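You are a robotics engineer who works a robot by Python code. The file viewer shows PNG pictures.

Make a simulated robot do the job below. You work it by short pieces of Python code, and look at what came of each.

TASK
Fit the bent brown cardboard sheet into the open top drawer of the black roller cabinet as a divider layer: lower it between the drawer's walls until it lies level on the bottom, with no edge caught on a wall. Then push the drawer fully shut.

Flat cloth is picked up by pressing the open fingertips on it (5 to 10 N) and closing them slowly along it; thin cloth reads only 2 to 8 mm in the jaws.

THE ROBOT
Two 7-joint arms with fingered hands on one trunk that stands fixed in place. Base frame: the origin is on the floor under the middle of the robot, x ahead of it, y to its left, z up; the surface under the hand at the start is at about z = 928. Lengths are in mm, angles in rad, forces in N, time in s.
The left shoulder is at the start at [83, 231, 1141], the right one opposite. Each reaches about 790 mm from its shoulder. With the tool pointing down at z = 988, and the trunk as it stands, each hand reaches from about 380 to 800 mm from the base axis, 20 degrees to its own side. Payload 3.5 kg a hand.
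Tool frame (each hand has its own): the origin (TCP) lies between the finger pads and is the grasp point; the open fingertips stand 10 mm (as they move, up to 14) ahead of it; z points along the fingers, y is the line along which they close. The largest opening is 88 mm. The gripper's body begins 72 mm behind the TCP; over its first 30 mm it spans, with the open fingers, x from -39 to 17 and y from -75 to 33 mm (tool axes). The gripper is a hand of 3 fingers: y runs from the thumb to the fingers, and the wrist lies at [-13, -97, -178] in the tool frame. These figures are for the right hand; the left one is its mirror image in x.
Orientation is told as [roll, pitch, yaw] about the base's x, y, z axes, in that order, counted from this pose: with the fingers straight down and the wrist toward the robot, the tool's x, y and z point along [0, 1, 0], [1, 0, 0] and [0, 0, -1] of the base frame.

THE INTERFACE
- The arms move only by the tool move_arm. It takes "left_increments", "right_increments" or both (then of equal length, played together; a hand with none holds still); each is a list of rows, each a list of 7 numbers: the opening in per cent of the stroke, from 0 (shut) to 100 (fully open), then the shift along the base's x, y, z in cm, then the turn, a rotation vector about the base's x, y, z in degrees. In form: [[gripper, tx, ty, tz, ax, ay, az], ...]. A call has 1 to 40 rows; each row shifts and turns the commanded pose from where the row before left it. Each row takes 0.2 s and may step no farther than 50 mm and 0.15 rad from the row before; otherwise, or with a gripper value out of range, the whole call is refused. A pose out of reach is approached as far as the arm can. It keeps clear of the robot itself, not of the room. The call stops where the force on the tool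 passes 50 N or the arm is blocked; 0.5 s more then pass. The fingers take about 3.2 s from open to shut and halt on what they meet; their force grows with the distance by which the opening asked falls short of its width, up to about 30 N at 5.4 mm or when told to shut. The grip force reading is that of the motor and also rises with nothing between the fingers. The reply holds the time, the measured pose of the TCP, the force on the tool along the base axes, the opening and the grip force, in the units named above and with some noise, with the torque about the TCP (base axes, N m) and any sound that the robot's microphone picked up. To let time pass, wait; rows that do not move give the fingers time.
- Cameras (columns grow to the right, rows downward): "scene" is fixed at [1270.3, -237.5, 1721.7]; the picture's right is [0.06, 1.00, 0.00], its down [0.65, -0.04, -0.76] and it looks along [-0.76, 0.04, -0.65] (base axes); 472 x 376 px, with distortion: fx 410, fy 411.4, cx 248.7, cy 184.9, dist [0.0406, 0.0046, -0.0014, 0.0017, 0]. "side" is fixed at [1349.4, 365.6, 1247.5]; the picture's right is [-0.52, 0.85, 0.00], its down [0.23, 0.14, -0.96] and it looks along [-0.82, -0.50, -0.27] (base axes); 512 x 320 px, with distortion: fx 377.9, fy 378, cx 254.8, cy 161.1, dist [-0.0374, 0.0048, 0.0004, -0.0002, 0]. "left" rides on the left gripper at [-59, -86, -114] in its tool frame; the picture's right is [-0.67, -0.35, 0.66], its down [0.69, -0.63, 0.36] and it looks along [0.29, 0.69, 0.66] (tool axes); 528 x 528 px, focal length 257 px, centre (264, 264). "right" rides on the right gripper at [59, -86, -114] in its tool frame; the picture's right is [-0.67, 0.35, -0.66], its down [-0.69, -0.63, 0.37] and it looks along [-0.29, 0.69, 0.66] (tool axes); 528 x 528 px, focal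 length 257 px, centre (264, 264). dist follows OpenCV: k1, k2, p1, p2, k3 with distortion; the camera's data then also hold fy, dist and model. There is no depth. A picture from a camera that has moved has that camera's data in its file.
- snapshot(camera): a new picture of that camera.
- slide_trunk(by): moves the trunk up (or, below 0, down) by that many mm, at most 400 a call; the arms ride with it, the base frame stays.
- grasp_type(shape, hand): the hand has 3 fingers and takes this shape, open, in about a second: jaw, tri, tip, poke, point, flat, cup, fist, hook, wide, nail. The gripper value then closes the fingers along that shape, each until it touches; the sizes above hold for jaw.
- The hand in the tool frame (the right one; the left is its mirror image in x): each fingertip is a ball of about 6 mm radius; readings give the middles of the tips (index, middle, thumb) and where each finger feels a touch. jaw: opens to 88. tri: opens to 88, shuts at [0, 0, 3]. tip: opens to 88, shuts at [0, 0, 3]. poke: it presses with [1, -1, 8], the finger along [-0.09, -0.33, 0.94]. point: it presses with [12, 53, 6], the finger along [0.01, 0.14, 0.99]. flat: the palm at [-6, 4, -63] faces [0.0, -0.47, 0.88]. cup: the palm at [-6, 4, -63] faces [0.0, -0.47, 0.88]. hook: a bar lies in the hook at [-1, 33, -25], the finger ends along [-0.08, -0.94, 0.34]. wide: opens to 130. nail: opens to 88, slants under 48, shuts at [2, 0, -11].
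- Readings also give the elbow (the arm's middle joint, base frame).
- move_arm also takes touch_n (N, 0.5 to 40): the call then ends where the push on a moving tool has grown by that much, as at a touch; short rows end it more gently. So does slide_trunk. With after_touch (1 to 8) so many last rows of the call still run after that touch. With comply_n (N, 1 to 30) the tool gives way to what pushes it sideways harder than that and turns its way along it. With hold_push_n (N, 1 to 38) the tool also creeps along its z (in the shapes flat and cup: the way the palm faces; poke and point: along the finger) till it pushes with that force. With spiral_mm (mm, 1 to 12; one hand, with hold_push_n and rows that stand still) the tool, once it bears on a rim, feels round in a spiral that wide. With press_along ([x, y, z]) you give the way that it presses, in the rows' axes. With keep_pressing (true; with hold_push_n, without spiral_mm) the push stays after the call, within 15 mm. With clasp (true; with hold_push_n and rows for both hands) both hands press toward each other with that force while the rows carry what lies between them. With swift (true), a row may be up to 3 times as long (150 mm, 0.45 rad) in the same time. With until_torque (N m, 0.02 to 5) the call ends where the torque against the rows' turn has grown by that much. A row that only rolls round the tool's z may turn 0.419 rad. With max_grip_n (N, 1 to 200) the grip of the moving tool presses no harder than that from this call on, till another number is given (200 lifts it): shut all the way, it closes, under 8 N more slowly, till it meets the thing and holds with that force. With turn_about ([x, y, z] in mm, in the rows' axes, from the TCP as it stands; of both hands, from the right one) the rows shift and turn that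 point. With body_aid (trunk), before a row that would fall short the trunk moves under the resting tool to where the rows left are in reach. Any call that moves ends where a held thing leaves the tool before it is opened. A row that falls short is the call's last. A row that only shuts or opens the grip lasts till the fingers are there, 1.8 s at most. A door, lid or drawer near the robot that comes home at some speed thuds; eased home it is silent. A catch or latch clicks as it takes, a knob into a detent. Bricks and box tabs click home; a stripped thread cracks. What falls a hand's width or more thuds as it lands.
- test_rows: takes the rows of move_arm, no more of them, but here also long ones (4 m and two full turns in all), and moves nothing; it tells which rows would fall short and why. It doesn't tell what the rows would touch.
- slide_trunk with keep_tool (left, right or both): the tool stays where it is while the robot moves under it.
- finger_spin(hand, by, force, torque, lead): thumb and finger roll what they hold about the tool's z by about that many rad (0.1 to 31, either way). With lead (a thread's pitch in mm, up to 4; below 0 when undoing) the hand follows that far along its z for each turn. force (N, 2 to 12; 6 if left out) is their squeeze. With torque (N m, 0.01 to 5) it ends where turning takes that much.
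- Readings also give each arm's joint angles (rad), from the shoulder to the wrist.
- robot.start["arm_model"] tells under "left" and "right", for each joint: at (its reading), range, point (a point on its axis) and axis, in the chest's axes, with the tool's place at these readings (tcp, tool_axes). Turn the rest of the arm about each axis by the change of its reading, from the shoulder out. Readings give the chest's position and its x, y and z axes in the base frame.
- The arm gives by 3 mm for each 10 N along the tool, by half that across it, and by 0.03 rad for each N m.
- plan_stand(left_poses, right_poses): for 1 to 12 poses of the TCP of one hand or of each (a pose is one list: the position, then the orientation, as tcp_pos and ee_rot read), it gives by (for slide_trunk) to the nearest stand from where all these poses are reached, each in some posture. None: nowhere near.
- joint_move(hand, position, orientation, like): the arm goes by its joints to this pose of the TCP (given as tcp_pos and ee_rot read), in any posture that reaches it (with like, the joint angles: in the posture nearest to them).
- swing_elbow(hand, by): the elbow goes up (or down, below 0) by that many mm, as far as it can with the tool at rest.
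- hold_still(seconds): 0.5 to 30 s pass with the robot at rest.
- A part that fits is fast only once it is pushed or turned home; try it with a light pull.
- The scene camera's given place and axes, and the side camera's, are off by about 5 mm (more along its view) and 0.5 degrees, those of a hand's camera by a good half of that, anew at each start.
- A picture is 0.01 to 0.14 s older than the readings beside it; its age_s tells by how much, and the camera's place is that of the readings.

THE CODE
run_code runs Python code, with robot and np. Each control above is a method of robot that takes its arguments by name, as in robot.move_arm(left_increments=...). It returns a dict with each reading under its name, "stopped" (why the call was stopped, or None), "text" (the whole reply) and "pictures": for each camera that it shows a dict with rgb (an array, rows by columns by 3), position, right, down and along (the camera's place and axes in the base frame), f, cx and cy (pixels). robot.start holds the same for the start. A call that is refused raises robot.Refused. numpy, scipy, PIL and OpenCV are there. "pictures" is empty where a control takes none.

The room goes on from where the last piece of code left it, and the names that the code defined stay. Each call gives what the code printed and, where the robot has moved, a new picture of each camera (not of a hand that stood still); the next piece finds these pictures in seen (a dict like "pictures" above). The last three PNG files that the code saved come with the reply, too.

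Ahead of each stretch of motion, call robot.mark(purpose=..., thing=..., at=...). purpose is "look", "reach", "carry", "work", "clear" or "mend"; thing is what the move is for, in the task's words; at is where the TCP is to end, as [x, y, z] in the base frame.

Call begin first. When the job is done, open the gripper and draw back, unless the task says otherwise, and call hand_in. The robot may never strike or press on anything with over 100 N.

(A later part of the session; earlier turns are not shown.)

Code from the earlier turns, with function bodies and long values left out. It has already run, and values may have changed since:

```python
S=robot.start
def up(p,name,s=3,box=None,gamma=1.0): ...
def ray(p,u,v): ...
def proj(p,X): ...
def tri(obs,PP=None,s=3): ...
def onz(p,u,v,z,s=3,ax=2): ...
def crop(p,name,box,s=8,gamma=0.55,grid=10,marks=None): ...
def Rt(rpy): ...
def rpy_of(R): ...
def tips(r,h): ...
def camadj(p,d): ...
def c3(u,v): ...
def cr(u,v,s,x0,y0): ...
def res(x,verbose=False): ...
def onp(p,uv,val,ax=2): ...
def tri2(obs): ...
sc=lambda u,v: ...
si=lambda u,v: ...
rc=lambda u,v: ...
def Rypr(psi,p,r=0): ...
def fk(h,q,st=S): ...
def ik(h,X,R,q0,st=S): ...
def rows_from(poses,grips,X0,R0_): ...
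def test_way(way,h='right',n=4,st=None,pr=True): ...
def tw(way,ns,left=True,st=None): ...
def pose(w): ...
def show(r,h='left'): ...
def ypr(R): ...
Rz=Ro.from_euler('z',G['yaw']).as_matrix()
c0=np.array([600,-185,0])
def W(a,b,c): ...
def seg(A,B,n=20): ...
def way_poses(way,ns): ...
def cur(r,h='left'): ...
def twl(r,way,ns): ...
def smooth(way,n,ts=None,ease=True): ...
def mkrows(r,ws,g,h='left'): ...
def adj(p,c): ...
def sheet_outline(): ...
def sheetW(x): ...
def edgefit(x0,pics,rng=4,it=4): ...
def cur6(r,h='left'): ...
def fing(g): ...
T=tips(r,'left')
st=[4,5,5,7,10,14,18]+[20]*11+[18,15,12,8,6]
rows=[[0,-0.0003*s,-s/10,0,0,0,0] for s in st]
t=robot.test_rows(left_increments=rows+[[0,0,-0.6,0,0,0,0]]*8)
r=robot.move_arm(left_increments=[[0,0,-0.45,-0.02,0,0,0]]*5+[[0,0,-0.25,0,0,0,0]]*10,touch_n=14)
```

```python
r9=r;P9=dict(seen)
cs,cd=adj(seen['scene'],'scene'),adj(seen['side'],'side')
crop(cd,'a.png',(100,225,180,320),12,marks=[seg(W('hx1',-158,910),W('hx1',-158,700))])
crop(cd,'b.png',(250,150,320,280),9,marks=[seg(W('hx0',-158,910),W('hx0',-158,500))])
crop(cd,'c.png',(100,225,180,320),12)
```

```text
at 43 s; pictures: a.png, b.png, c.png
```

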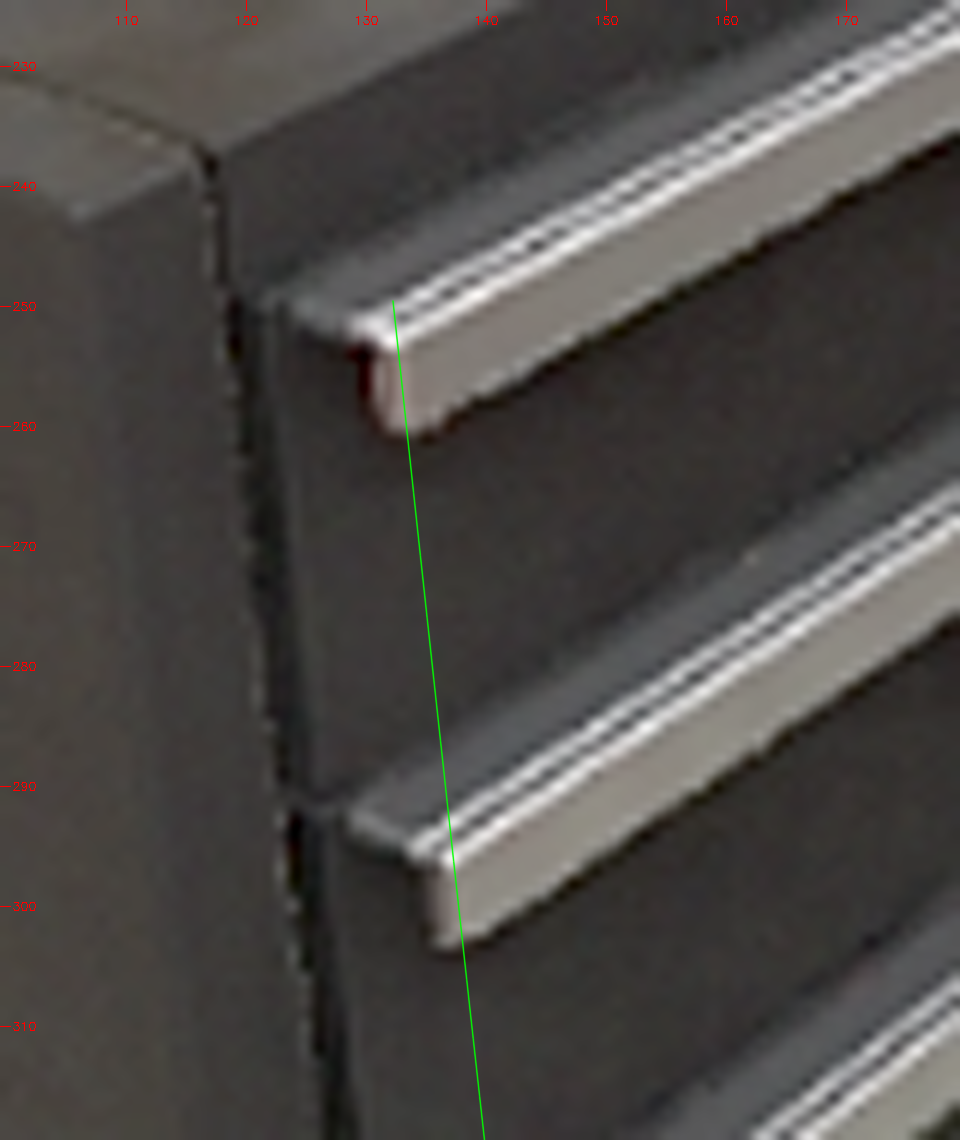

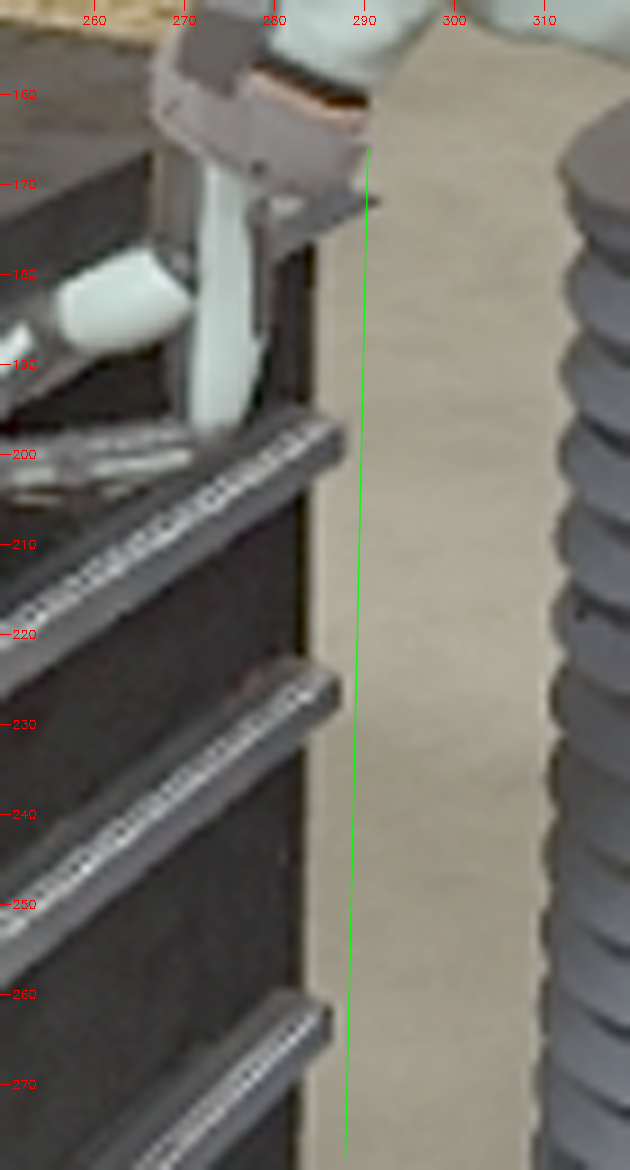

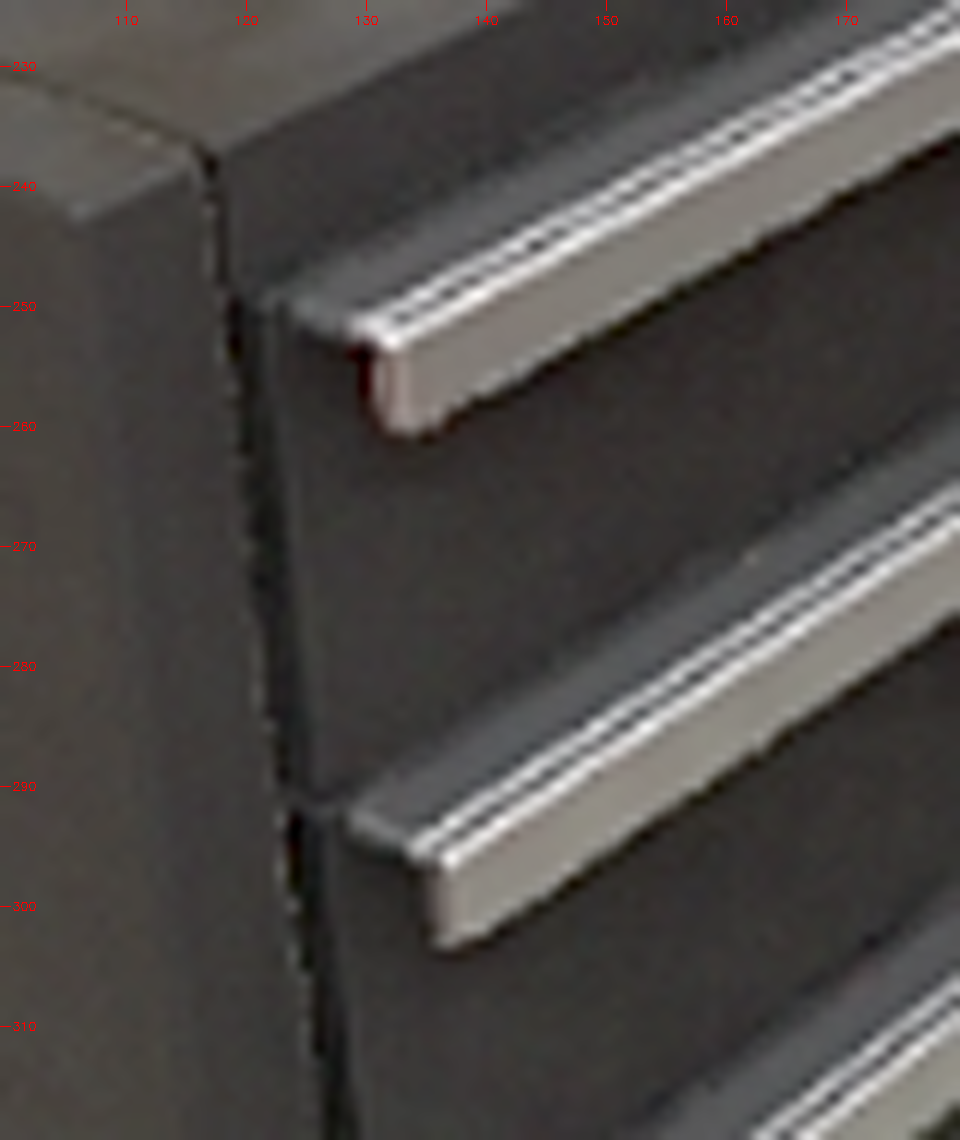

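```python
def avg(c,n=6):
    L=[robot.snapshot(camera=c)['pictures'][c] for _ in range(n)]
    p=dict(L[0]);p['rgb']=np.mean([l['rgb'] for l in L],0)
    for k in('position','right','down','along'): p[k]=np.mean([l[k] for l in L],0)
    return p
hl=avg('left');sd_=adj(avg('side'),'side');sc_=adj(avg('scene'),'scene')
crop(hl,'a.png',(328,120,528,400),5,gamma=0.45)
crop(sd_,'b.png',(100,160,300,320),7,gamma=0.45)
crop(sc_,'c.png',(225,165,300,260),12,gamma=0.45)
print(hl['position'])
```

```text
[ 595.8  -58.5 1014.4]
at 43 s; pictures: a.png, b.png, c.png
```

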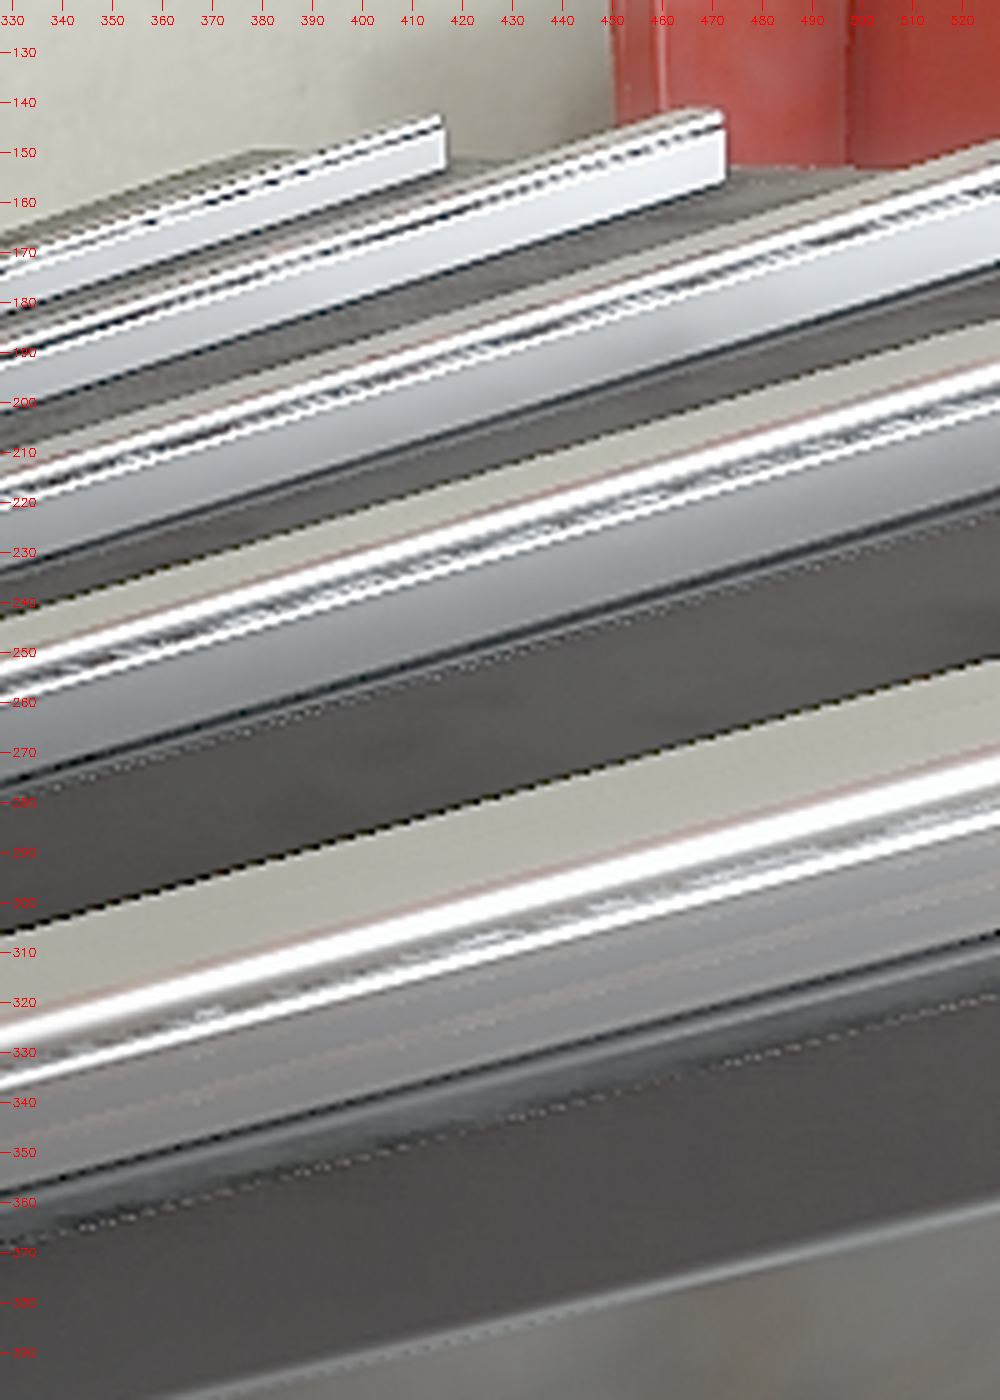

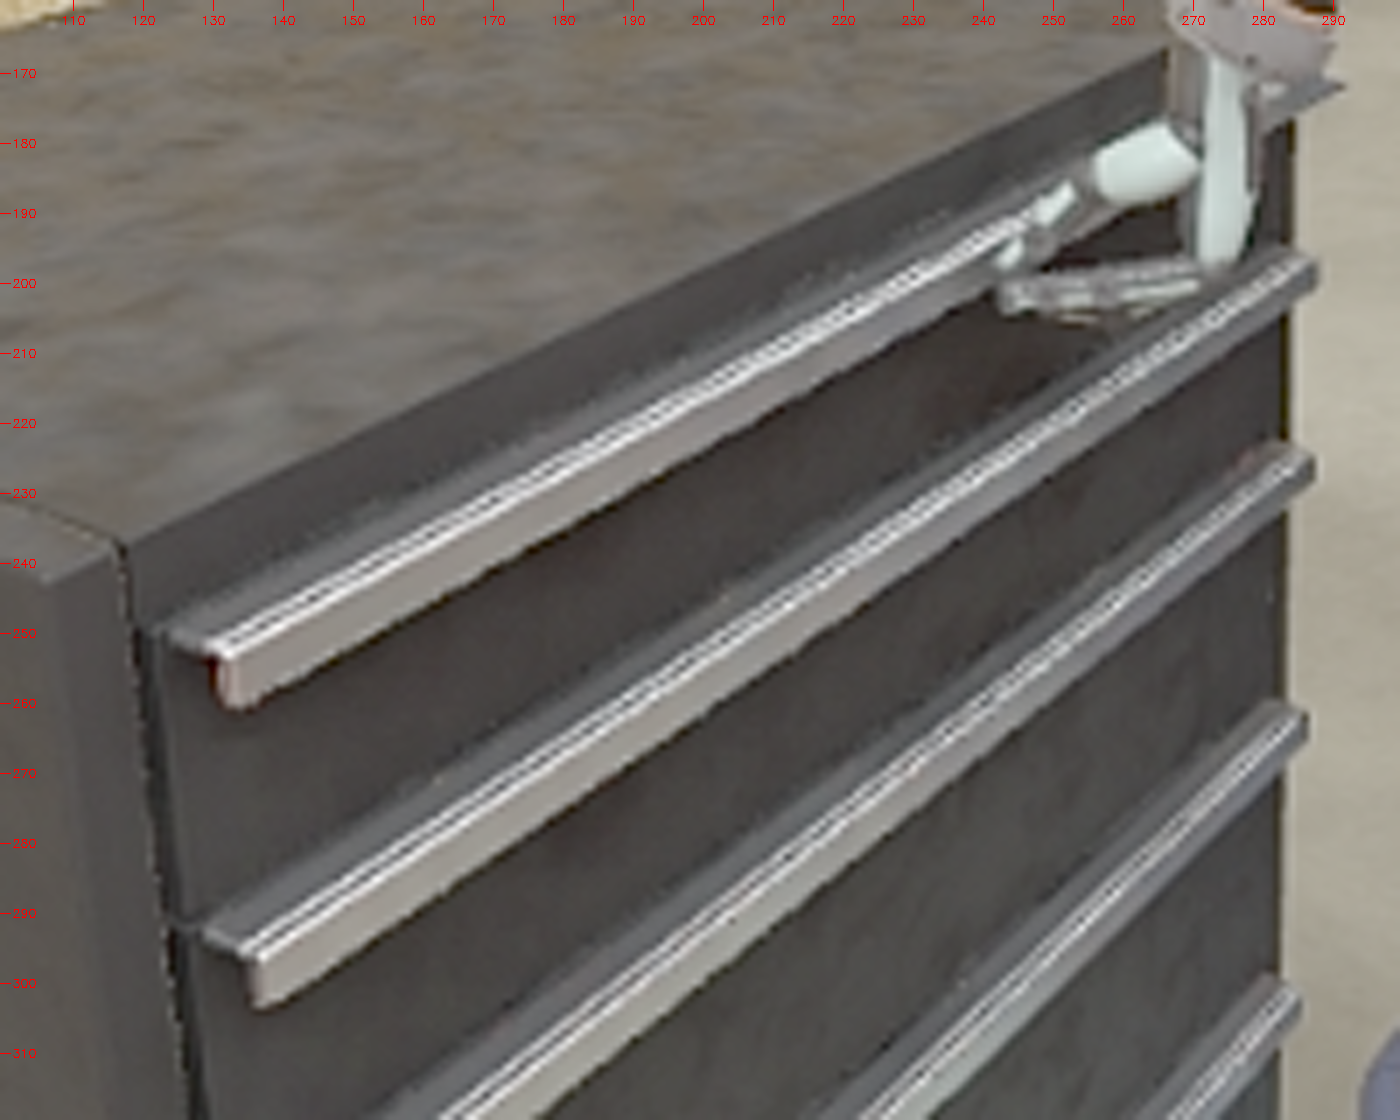

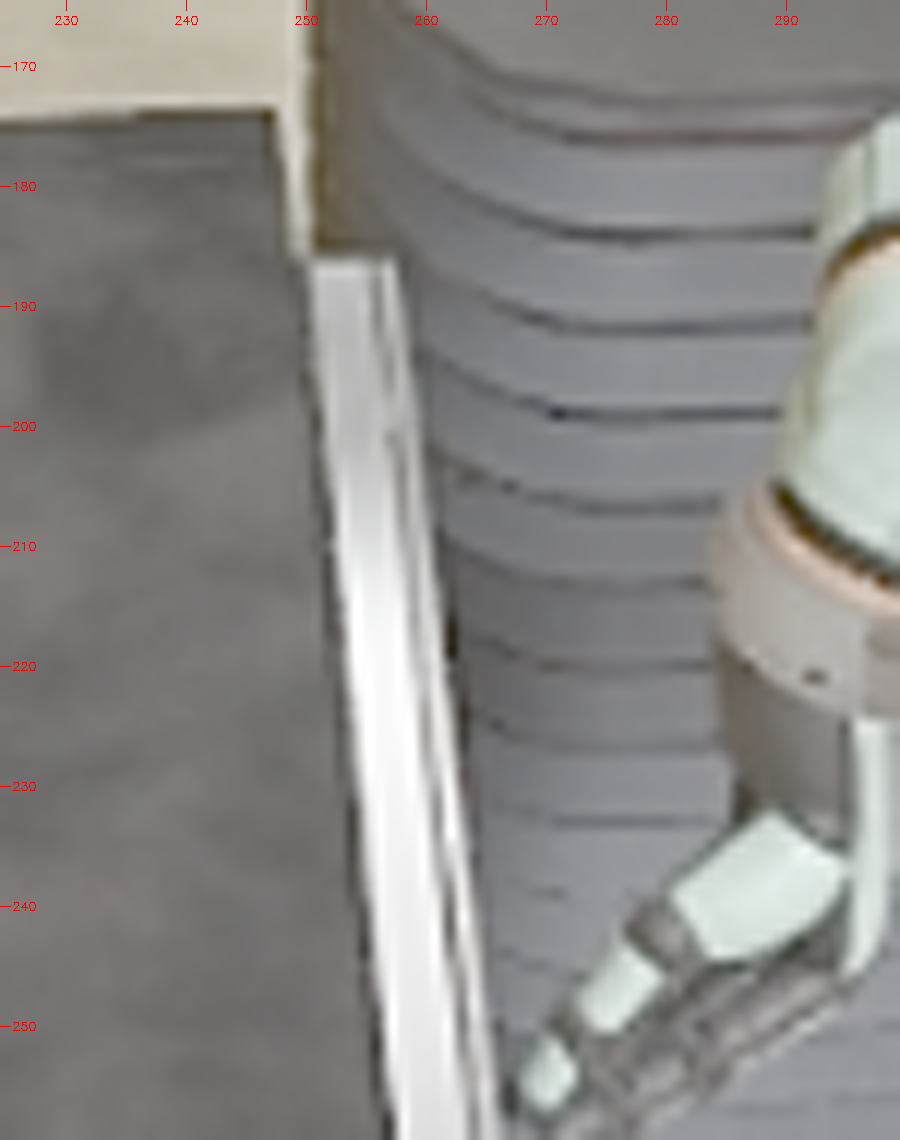

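```python
def vedge(p,u,v,rng=2.5,sign=1):
    col=p['rgb'][:,int(u)].mean(1); g=np.diff(col)*sign; lo=int(v-rng);j=lo+np.argmax(g[lo:int(v+rng)])
    w=np.clip(g[j-1:j+2],0,None); return (int(u)+.5,(w*np.arange(j,j+3)).sum()/w.sum())
def yz(obs):
    A=[];b=[]
    for p,uv in obs:
        o,d=ray(p,*uv); o=Rz.T@(o-c0)+c0; d=Rz.T@d; n=np.array([-d[2],d[1]]);n/=np.linalg.norm(n);A.append(n);b.append(n@o[1:])
    x=np.linalg.lstsq(np.array(A),np.array(b),rcond=None)[0]; return x.round(1),np.abs(np.array(A)@x-b).max().round(1)
H=[((935,657),((255,708),(950,315))),((618,312),((275,1008),(1250,335))),((450,138),((520,1112),(1250,535)))]
for (a,b),(s0,s1) in H:
    obs=[]
    for t in np.linspace(.05,.95,12):
        obs.append((hl,vedge(hl,328+200*t,120+(a+(b-a)*t)/5,2,1)))
        u,v=cr(*(np.array(s0)*(1-t)+np.array(s1)*t),7,100,160); obs.append((sd_,vedge(sd_,u,v,2.5,-1)))
    print(yz(obs))
print('scene: top handle outer',onp(sc_,cr(392,258,12,225,165),899).round(1),onp(sc_,cr(503,1135,12,225,165),899).round(1),'inner',onp(sc_,cr(310,258,12,225,165),899).round(1),onp(sc_,cr(392,1135,12,225,165),899).round(1))
for v in (935,1190,1205,1247): print(v,onp(hl,(328.5,120+v/5),899 if v>1000 else 880).round(1),onp(hl,(328.5,120+v/5),903).round(1))
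```

```text
(array([-153.5,  888.2]), np.float64(0.3))
(array([-155.6,  794.7]), np.float64(0.3))
(array([-156.1,  695. ]), np.float64(0.5))
scene: top handle outer [ 301.1 -160.9  899. ] [ 592.3 -159.7  899. ] inner [ 299.6 -182.2  899. ] [ 590.7 -183.6  899. ]
935 [ 611.  -159.2  880. ] [ 608.4 -142.   903. ]
1190 [ 601.3 -180.7  899. ] [ 601.1 -176.5  903. ]
1205 [ 600.8 -183.   899. ] [ 600.6 -178.7  903. ]
1247 [ 599.4 -189.8  899. ] [ 599.2 -185.2  903. ]
at 43 s; pictures: none, as the robot has not moved
```

```python
robot.mark(purpose='work',thing='open top drawer',at=[578,-149,890])
r=robot.move_arm(left_increments=[[0,0,-0.15,0,0,0,0]]*5,touch_n=22);show(r);print(tips(r,'left').round(1),r.get('heard'))
hl2=avg('left');sc2=adj(avg('scene'),'scene')
crop(hl2,'a.png',(328,120,528,400),5,gamma=0.45)
def hpos(p):
    out=[]
    for v in range(270,370,4):
        row=p['rgb'][v,250:290].mean(1); j=np.argmax(row>110); out.append(j-1+(110-row[j-1])/(row[j]-row[j-1]))
    return np.mean(out)
print(hpos(sc_),hpos(sc2))
```

```text
t 43.7 stopped None
  tcp_pos [578.2, -146.7, 889.1]
  ft_force [0.4, 16.8, 1.5]
  torque [0.06, 0.02, -0.1]
  width 0.0
  gripper_force 2.6
  fingertips [[-6.1, 2.8, 4.2], [7.5, 2.6, 2.8], [0.5, -3.5, 1.7]]
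  joint angles [1.328, 0.164, -0.869, 1.215, 1.407, -1.545, -2.618]
  elbow [356.8, 193.3, 1008.8]
  ypr [-59.8  25.1  -0. ] chest [25.5, 2.5, 1121.5]
[[ 584.8 -145.9  884.8]
 [ 572.4 -151.7  885.6]
 [ 579.3 -149.6  891.5]] None
13.428356660216247 13.421847454022993
at 44 s; pictures: scene, right, side, a.png
```

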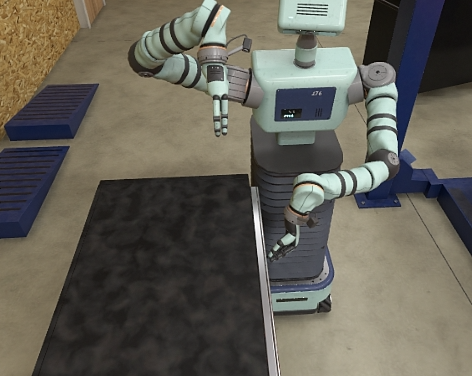

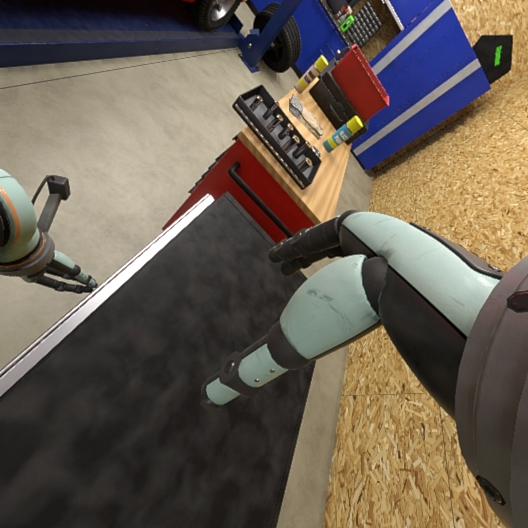

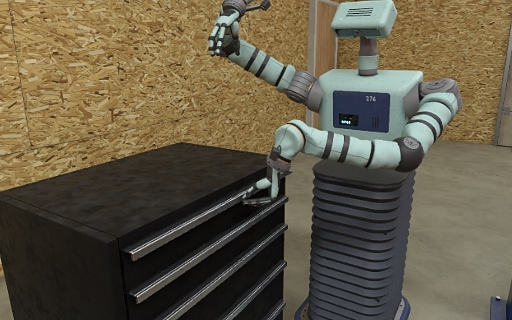

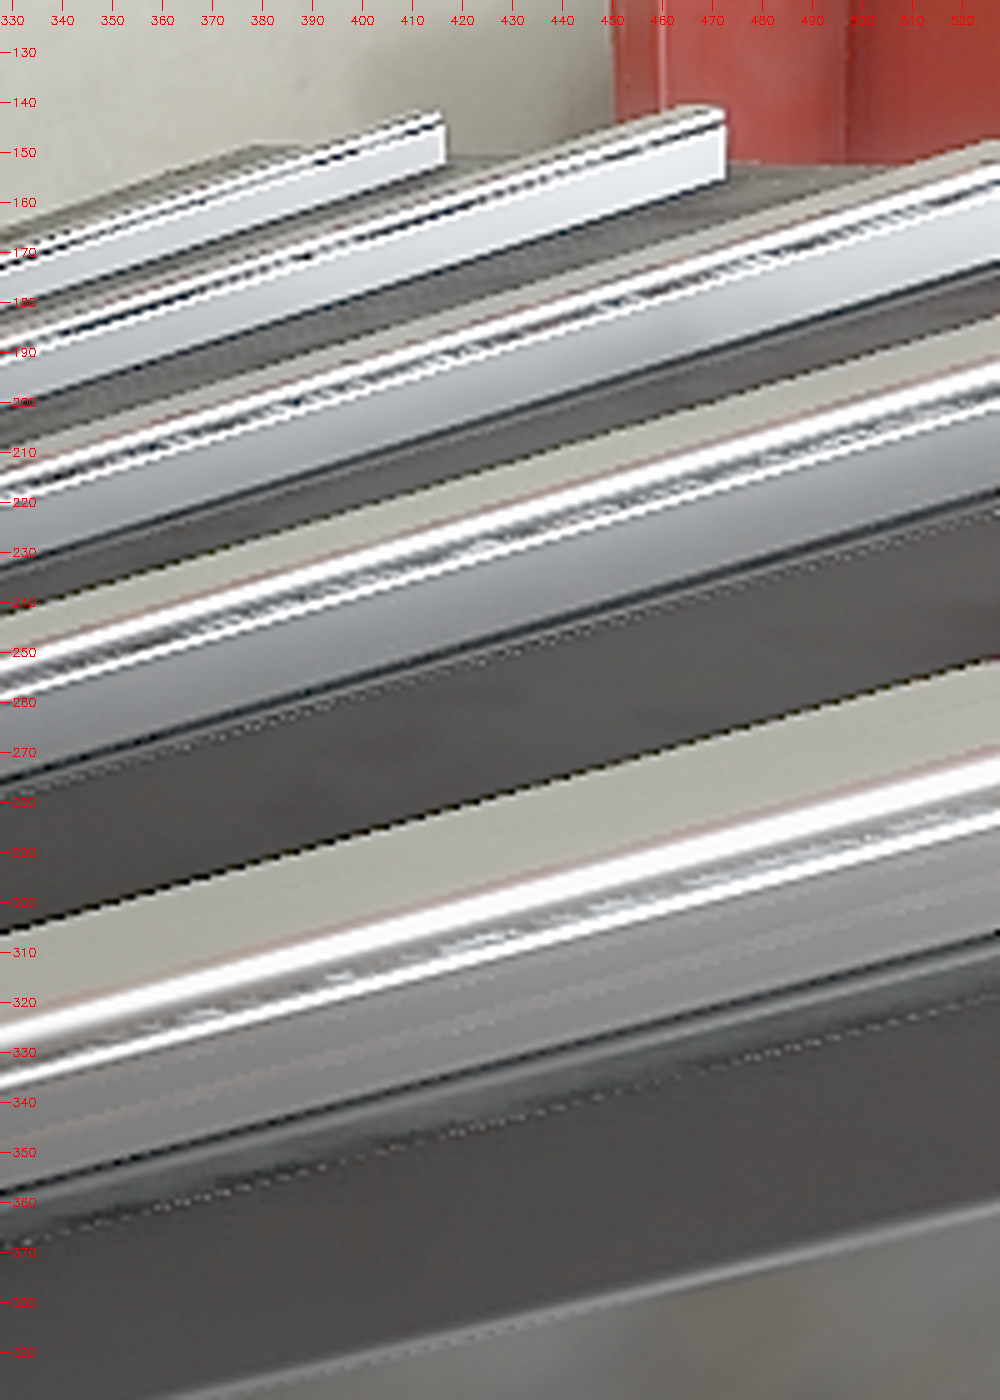

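```python
robot.mark(purpose='clear',thing='top drawer',at=[555,20,985])
ws=smooth([cur6(r),(575,-95,897,-59,26,0),(555,28,985,-50,32,0)],16)
rows=mkrows(r,ws,[0,0,0]+list(np.linspace(20,100,13)))
t=robot.test_rows(left_increments=rows);print(t['text'])
if 'every row' in t['text']:
    r=robot.move_arm(left_increments=rows);show(r);print(r.get('heard'))
sc3=adj(avg('scene'),'scene');print(hpos(sc2),hpos(sc3))
sd3=adj(avg('side'),'side');crop(sd3,'b.png',(100,140,310,320),6,gamma=0.5)
```

```text
every row is in reach
left fingertips at the last pose, as now bent (base frame): [[560.0, 23.0, 980.0], [549.0, 14.0, 981.0], [556.0, 17.0, 986.0]]
t 48.0 stopped None
  tcp_pos [553.9, 19.9, 984.4]
  ft_force [-0.1, -0.1, 0.3]
  torque [0.01, 0.01, 0.03]
  width 87.3
  gripper_force 0.1
  fingertips [[-4.8, 48.5, 2.8], [10.2, 49.7, 4.0], [0.5, -50.3, 1.2]]
  joint angles [1.36, 0.679, -0.813, 1.751, 1.874, -1.918, -2.183]
  elbow [361.0, 334.7, 1069.1]
  ypr [-50.3  31.6   0.1] chest [25.8, -1.3, 1122.6]
None
13.421847454022993 13.421965523254233
at 48 s; pictures: scene, right, left, side, b.png
```

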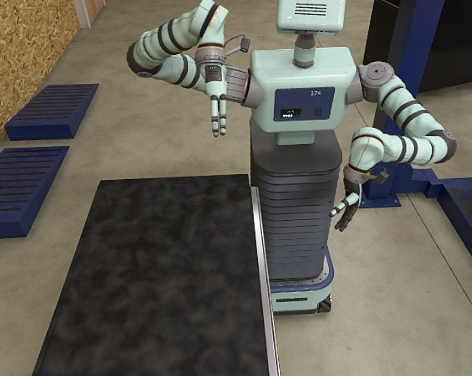

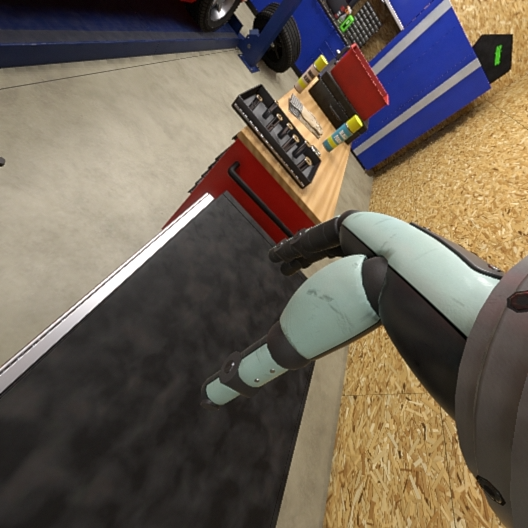

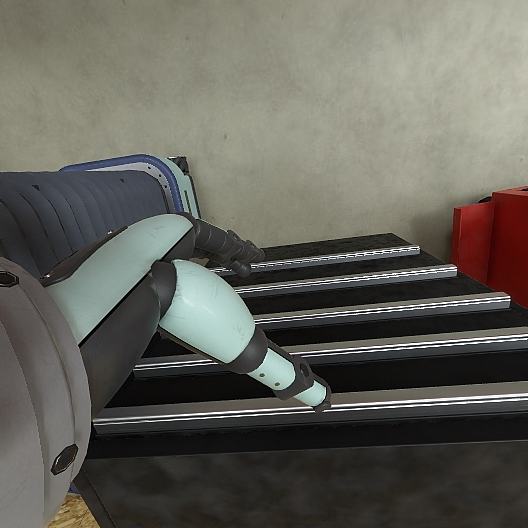

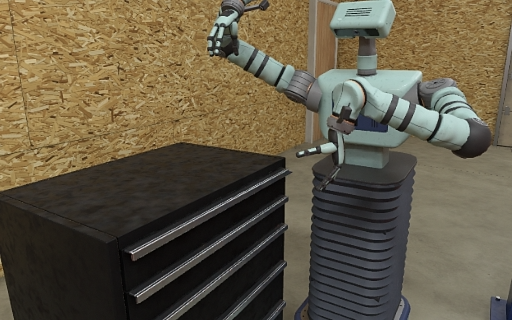

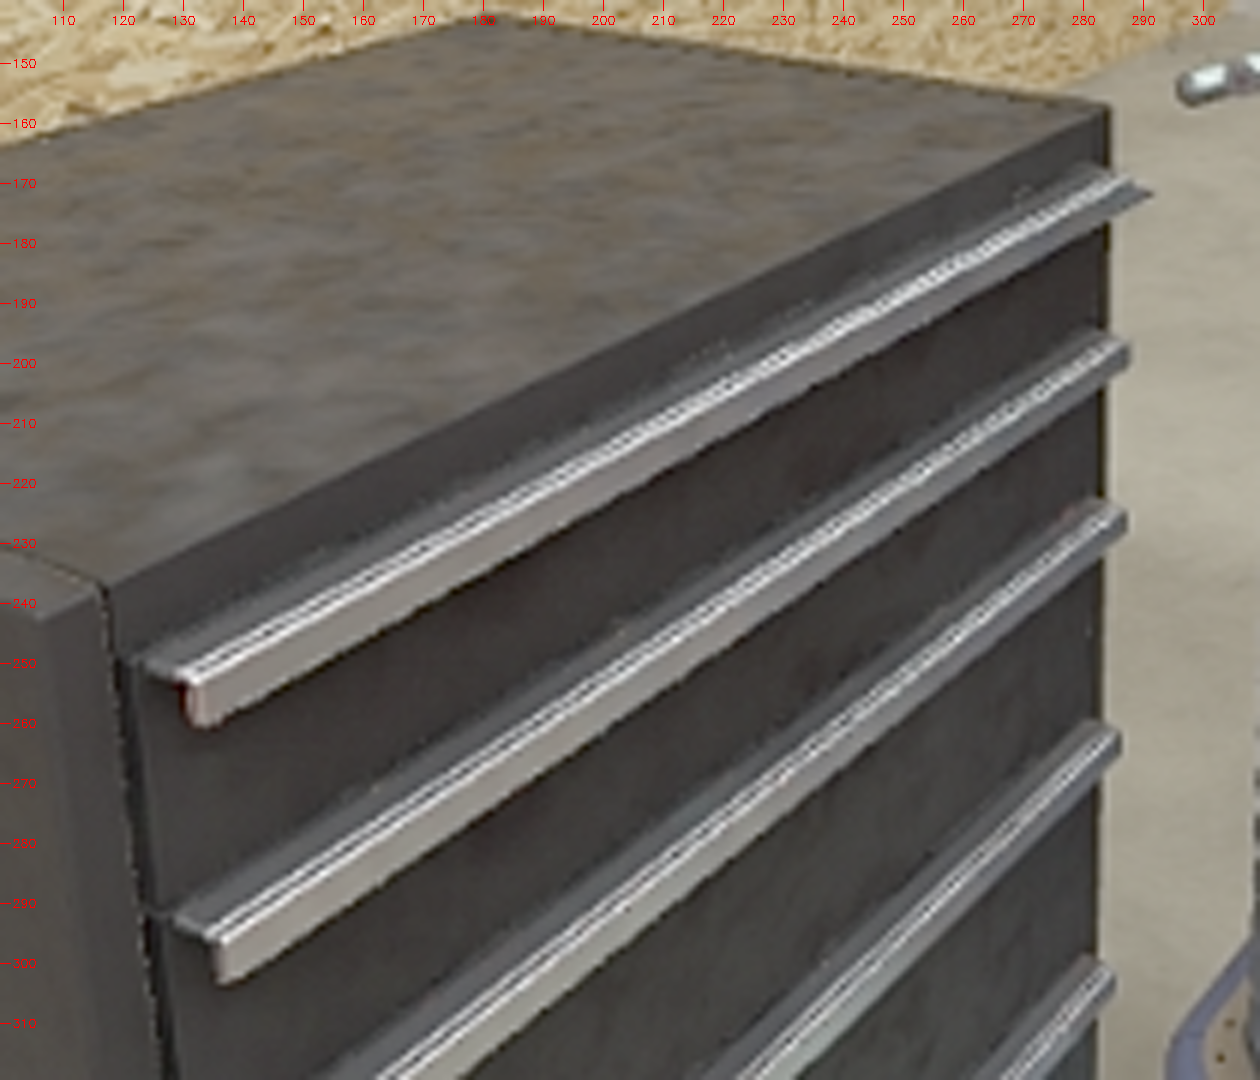

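Request:
hand_in()

```text
Handed in.
```

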